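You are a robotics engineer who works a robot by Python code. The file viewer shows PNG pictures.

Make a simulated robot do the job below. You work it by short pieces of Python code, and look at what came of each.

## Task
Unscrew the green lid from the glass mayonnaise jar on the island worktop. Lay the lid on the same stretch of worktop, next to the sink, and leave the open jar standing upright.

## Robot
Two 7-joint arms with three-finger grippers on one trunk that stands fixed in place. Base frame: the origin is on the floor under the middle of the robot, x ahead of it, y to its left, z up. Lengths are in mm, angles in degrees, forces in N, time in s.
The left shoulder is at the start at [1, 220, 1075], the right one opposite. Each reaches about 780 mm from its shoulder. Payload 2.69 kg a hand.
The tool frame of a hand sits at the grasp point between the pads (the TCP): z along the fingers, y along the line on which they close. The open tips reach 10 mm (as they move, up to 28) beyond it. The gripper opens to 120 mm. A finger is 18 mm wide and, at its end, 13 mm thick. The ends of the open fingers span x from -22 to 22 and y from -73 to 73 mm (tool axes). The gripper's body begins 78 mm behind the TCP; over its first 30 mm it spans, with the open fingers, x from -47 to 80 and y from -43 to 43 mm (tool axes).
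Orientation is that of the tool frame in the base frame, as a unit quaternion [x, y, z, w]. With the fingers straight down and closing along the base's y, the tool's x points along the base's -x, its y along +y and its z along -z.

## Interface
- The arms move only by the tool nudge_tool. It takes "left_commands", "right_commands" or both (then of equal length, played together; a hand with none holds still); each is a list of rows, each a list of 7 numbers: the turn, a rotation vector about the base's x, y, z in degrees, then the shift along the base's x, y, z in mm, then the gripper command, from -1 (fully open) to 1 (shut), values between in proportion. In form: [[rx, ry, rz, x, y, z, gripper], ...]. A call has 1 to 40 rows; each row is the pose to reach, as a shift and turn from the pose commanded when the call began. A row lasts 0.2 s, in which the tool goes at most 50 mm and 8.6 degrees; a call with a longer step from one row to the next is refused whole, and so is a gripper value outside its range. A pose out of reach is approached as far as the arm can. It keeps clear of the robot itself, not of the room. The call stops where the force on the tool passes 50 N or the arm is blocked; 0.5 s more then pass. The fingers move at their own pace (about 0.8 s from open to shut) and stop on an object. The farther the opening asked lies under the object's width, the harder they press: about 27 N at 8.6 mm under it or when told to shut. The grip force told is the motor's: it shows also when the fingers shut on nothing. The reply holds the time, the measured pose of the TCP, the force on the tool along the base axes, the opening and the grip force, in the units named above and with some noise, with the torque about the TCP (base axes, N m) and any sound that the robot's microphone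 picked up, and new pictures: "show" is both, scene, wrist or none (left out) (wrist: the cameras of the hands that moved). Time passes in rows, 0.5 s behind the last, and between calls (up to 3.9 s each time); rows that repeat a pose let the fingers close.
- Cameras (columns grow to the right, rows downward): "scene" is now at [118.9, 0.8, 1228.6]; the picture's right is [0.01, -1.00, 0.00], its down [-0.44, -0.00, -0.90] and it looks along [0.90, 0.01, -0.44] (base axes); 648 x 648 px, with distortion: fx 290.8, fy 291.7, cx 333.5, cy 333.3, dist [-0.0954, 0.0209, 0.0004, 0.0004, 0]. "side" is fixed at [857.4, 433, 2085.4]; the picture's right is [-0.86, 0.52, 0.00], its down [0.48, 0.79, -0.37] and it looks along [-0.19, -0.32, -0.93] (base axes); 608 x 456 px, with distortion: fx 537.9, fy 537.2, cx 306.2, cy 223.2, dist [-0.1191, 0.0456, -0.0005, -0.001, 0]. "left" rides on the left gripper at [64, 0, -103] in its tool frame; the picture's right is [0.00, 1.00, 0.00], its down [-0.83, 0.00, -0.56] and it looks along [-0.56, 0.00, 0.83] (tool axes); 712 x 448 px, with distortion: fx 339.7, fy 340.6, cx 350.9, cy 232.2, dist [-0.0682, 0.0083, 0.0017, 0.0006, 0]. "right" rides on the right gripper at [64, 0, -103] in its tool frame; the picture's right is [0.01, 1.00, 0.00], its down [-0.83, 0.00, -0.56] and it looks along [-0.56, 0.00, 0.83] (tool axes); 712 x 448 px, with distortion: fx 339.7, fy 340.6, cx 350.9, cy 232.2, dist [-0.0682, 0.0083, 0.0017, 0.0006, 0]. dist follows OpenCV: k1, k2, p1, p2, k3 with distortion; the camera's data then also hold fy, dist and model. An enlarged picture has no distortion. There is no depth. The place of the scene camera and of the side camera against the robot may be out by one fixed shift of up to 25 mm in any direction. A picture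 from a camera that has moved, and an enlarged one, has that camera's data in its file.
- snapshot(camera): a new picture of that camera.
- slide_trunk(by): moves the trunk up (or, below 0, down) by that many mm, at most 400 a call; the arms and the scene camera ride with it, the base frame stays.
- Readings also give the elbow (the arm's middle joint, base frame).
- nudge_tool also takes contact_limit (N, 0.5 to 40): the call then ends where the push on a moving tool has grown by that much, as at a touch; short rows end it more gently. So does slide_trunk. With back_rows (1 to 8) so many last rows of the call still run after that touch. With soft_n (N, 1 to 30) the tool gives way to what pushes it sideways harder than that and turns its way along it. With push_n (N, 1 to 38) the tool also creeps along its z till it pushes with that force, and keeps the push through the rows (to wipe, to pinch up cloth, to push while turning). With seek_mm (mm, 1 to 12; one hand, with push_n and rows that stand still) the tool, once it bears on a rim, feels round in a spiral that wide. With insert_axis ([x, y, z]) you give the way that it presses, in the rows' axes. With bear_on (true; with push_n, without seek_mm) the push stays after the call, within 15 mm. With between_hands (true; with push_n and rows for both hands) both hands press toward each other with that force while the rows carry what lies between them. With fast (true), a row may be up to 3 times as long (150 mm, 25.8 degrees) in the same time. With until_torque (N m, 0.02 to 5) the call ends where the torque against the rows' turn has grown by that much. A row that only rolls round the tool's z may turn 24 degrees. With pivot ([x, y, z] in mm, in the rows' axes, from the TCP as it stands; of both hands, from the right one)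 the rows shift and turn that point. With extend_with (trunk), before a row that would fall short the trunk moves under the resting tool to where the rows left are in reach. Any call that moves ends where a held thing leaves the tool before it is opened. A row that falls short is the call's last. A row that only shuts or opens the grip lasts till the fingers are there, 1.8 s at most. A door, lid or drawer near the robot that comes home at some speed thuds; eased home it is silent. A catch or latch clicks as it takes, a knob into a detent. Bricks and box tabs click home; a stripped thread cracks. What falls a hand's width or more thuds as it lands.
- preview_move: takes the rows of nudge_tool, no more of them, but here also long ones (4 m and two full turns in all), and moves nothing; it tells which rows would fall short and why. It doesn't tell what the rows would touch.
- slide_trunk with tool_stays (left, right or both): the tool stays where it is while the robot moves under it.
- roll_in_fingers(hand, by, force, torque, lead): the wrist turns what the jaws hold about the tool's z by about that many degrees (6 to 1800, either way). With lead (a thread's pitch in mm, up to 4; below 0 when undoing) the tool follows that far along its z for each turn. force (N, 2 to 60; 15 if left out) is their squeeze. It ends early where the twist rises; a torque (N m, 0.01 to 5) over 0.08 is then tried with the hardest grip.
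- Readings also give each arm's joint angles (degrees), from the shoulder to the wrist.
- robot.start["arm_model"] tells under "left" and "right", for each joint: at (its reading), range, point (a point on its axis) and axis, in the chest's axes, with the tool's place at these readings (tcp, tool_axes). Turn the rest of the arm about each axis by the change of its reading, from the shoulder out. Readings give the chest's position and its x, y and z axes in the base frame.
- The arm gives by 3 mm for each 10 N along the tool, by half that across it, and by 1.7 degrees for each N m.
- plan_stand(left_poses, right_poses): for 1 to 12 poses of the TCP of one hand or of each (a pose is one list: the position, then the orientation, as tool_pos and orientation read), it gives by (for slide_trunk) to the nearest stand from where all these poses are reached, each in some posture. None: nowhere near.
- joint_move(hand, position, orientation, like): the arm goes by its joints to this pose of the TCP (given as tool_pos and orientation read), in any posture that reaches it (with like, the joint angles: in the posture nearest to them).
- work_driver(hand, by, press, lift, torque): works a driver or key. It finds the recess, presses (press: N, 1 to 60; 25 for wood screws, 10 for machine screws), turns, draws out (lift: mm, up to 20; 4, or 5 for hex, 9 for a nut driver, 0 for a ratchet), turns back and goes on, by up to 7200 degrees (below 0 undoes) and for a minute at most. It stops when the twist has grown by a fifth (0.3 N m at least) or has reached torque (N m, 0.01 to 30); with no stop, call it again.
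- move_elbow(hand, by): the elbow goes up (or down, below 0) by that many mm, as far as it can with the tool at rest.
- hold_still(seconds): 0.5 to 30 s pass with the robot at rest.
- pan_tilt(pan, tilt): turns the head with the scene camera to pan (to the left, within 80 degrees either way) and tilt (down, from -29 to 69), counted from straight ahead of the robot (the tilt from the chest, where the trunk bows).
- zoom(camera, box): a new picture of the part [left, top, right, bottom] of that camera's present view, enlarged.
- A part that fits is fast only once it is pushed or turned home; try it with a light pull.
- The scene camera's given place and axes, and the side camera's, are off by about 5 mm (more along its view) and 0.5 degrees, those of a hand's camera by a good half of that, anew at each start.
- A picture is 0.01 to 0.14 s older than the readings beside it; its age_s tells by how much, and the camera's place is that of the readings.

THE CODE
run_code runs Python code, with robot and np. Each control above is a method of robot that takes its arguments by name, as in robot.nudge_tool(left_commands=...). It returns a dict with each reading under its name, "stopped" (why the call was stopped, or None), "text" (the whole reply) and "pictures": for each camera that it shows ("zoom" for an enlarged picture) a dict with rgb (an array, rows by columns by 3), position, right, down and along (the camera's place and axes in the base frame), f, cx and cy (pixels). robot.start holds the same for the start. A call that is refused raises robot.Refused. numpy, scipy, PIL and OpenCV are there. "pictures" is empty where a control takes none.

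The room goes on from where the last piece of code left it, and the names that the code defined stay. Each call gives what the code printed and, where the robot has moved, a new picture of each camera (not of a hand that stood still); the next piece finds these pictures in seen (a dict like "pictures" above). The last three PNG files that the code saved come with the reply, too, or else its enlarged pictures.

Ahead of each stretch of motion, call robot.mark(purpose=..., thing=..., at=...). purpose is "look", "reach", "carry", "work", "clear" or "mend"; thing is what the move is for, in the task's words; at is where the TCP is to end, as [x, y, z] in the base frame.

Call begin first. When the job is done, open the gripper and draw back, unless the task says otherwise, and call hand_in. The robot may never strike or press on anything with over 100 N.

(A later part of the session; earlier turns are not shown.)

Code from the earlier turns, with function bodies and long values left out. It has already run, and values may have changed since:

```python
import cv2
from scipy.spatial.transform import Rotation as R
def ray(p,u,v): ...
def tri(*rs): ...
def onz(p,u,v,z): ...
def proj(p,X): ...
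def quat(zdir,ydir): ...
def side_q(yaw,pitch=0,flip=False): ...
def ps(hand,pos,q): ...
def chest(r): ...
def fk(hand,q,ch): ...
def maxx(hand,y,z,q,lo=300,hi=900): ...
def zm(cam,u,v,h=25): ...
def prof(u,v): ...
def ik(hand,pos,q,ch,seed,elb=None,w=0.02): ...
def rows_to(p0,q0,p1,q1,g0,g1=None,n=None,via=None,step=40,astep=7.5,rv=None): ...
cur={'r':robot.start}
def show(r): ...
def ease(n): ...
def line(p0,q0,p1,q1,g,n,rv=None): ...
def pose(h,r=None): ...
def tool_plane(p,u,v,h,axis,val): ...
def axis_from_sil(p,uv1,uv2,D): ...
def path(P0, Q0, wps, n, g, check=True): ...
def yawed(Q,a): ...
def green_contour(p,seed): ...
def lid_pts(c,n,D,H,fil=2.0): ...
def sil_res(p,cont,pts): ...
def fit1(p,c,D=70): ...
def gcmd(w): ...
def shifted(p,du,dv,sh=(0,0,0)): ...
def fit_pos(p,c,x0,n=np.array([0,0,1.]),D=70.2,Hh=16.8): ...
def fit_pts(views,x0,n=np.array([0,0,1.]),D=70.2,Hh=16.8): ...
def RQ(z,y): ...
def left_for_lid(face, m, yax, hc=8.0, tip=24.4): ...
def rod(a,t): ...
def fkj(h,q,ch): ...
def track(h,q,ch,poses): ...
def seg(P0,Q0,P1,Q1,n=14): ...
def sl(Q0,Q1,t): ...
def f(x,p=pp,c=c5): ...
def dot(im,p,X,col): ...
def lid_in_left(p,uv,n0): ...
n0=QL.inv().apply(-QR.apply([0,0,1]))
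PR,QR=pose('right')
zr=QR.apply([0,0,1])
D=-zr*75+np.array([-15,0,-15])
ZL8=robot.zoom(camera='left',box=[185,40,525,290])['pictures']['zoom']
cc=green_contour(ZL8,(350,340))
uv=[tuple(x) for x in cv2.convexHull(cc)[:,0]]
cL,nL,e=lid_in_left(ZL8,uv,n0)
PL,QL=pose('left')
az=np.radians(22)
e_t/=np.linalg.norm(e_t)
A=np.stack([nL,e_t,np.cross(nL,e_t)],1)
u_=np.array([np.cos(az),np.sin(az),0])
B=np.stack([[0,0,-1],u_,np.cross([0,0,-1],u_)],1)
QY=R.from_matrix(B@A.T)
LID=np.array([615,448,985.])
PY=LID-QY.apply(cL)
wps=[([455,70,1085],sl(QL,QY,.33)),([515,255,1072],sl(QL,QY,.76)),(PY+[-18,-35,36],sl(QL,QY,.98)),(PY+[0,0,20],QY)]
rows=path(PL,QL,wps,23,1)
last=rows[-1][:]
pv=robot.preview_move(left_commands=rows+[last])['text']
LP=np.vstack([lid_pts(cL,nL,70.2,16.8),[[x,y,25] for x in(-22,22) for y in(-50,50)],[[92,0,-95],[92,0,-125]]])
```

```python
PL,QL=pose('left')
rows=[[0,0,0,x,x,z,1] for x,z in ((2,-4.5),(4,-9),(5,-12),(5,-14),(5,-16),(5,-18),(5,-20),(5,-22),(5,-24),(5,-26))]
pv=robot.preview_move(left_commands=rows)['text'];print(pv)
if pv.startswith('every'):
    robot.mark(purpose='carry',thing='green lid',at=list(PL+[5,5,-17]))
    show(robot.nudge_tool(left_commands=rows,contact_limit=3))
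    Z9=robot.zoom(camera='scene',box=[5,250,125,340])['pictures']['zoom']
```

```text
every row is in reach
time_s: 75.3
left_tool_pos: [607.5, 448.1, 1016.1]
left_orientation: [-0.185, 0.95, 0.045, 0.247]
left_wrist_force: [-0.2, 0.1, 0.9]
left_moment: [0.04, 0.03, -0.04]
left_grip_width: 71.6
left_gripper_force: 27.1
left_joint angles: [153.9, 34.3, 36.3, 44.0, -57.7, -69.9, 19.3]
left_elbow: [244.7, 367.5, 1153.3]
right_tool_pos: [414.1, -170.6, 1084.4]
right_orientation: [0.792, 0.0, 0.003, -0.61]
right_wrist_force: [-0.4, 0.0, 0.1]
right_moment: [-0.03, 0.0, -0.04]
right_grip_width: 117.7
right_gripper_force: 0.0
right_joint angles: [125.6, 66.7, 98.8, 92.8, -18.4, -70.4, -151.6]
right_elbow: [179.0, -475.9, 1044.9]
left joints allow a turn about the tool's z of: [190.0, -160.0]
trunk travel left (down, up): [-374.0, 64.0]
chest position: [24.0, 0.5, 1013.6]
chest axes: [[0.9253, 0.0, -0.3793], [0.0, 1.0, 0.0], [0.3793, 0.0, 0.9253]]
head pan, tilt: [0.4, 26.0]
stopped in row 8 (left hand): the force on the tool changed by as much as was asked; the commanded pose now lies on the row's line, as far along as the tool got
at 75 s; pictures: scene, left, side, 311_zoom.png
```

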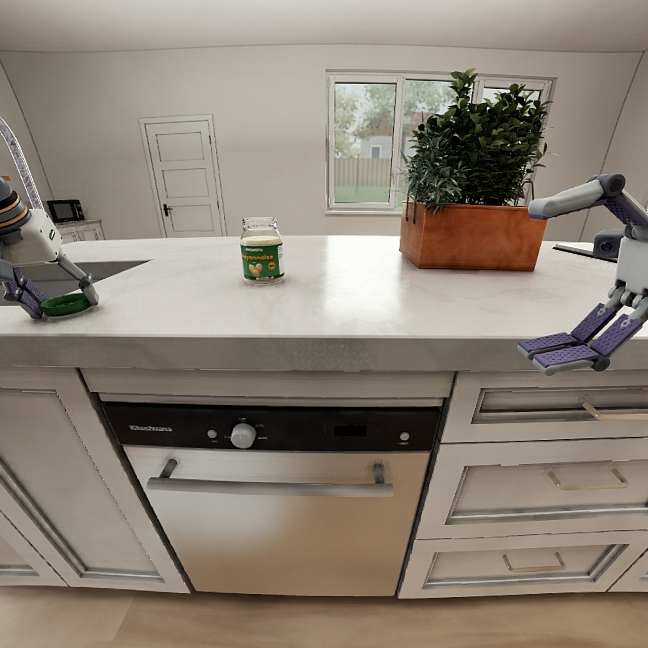

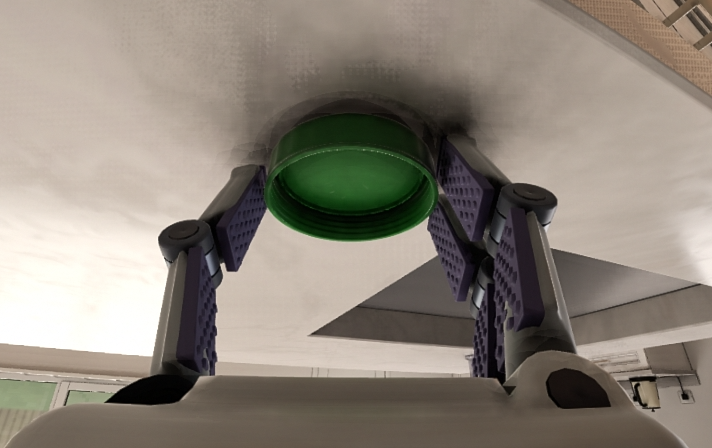

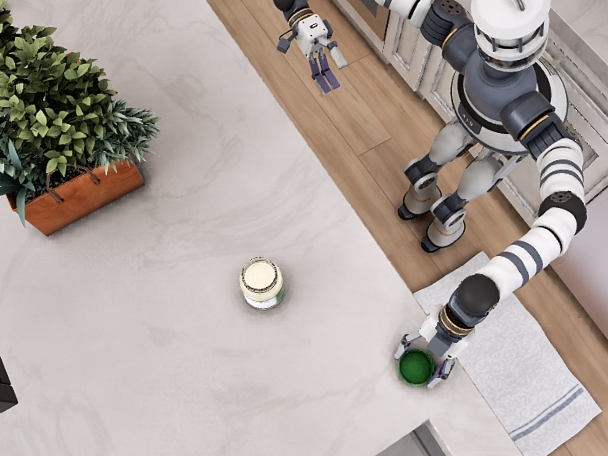

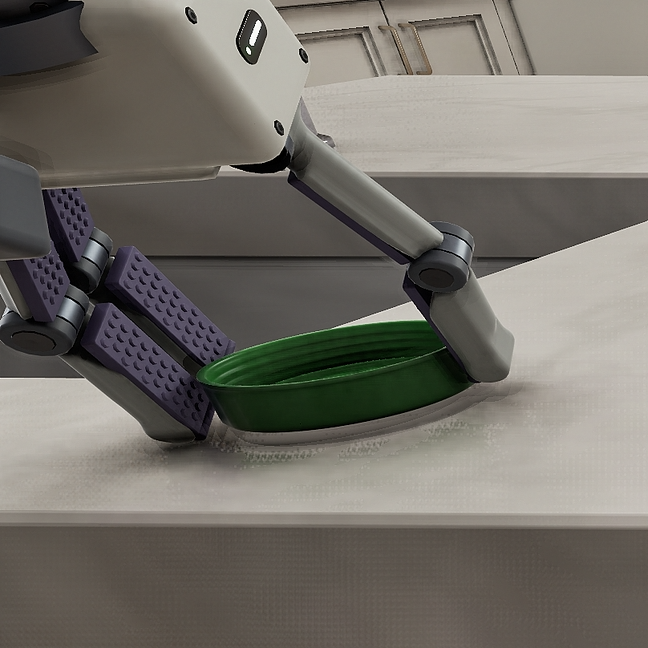

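```python
PL,QL=pose('left');zl=QL.apply([0,0,1])
E=PL+np.array([-120,-45,85])
rows=[[0,0,0,0,0,0,gcmd(96)]]+path(PL,QL,[(PL-zl*45,QL),(E,QL)],8,[gcmd(96),gcmd(105),-1])
pv=robot.preview_move(left_commands=rows)['text'];print(pv)
if pv.startswith('every'):
    robot.mark(purpose='clear',thing='green lid',at=list(E))
    show(robot.nudge_tool(left_commands=rows))
    Za=robot.zoom(camera='scene',box=[0,170,320,360])['pictures']['zoom']
    Zb=robot.zoom(camera='side',box=[215,235,515,456])['pictures']['zoom']
```

```text
max step 26.7 0.0
every row is in reach
time_s: 78.0
left_tool_pos: [486.9, 403.4, 1099.8]
left_orientation: [-0.182, 0.95, 0.046, 0.249]
left_wrist_force: [0.9, -0.2, 0.2]
left_moment: [-0.03, 0.02, -0.04]
left_grip_width: 119.1
left_gripper_force: 0.1
left_joint angles: [170.8, 52.6, 60.9, 78.6, -81.2, -93.5, 40.2]
left_elbow: [159.0, 435.7, 1163.7]
right_tool_pos: [414.3, -170.5, 1084.4]
right_orientation: [0.792, 0.0, 0.003, -0.61]
right_wrist_force: [0.4, 0.2, 0.0]
right_moment: [0.01, -0.02, -0.04]
right_grip_width: 117.7
right_gripper_force: 0.2
right_joint angles: [126.0, 66.7, 99.0, 92.8, -18.5, -70.5, -151.3]
right_elbow: [181.9, -477.1, 1041.7]
left joints allow a turn about the tool's z of: [210.0, -130.0]
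trunk travel left (down, up): [-374.0, 64.0]
chest position: [23.7, 0.0, 1012.0]
chest axes: [[0.9234, 0.0001, -0.3838], [0.0, 1.0, 0.0], [0.3838, 0.0, 0.9234]]
head pan, tilt: [0.4, 26.0]
at 78 s; pictures: scene, left, side, 315_zoom.png, 316_zoom.png
```

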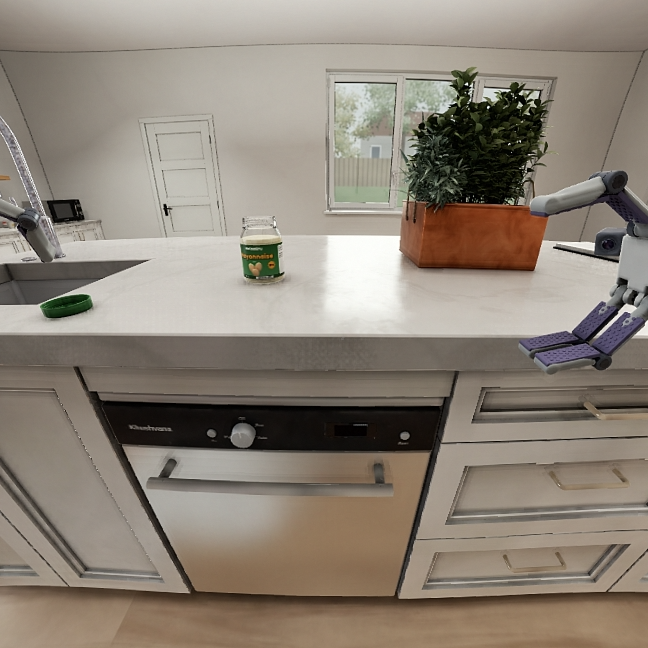

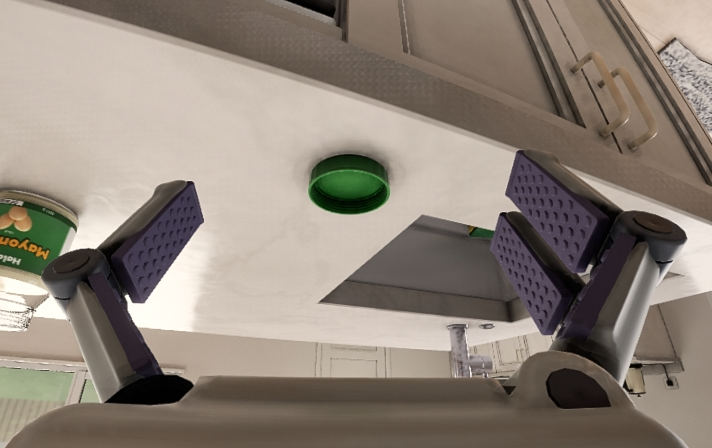

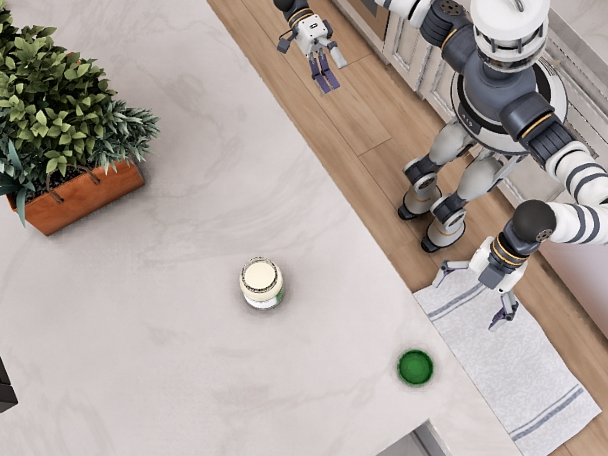

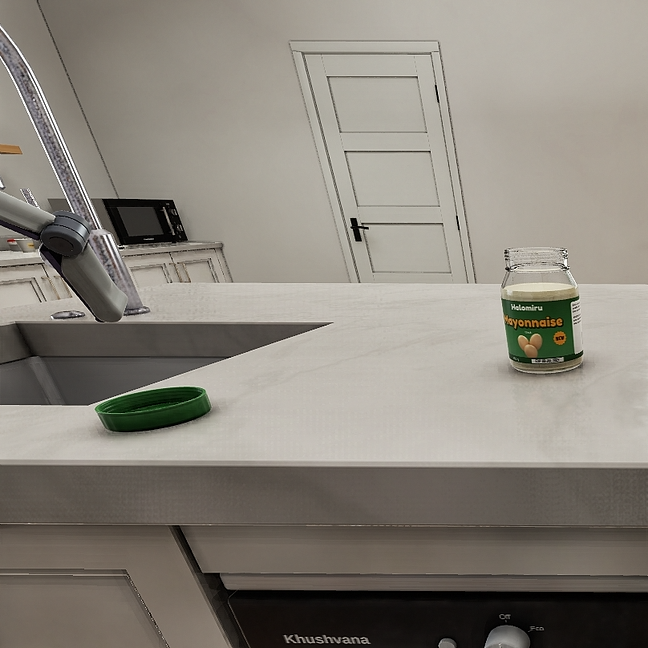

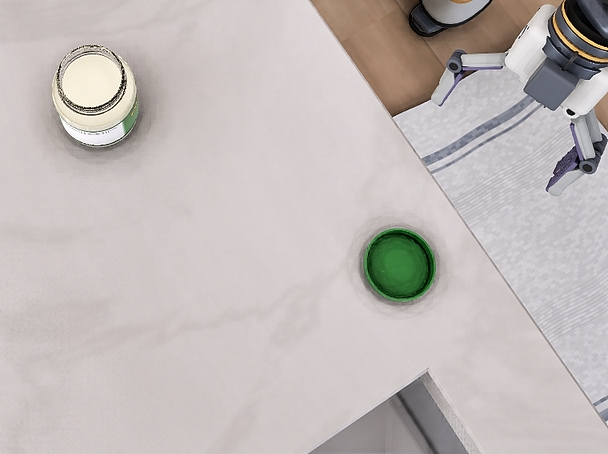

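Request:
hand_in()

```text
Handed in.
```

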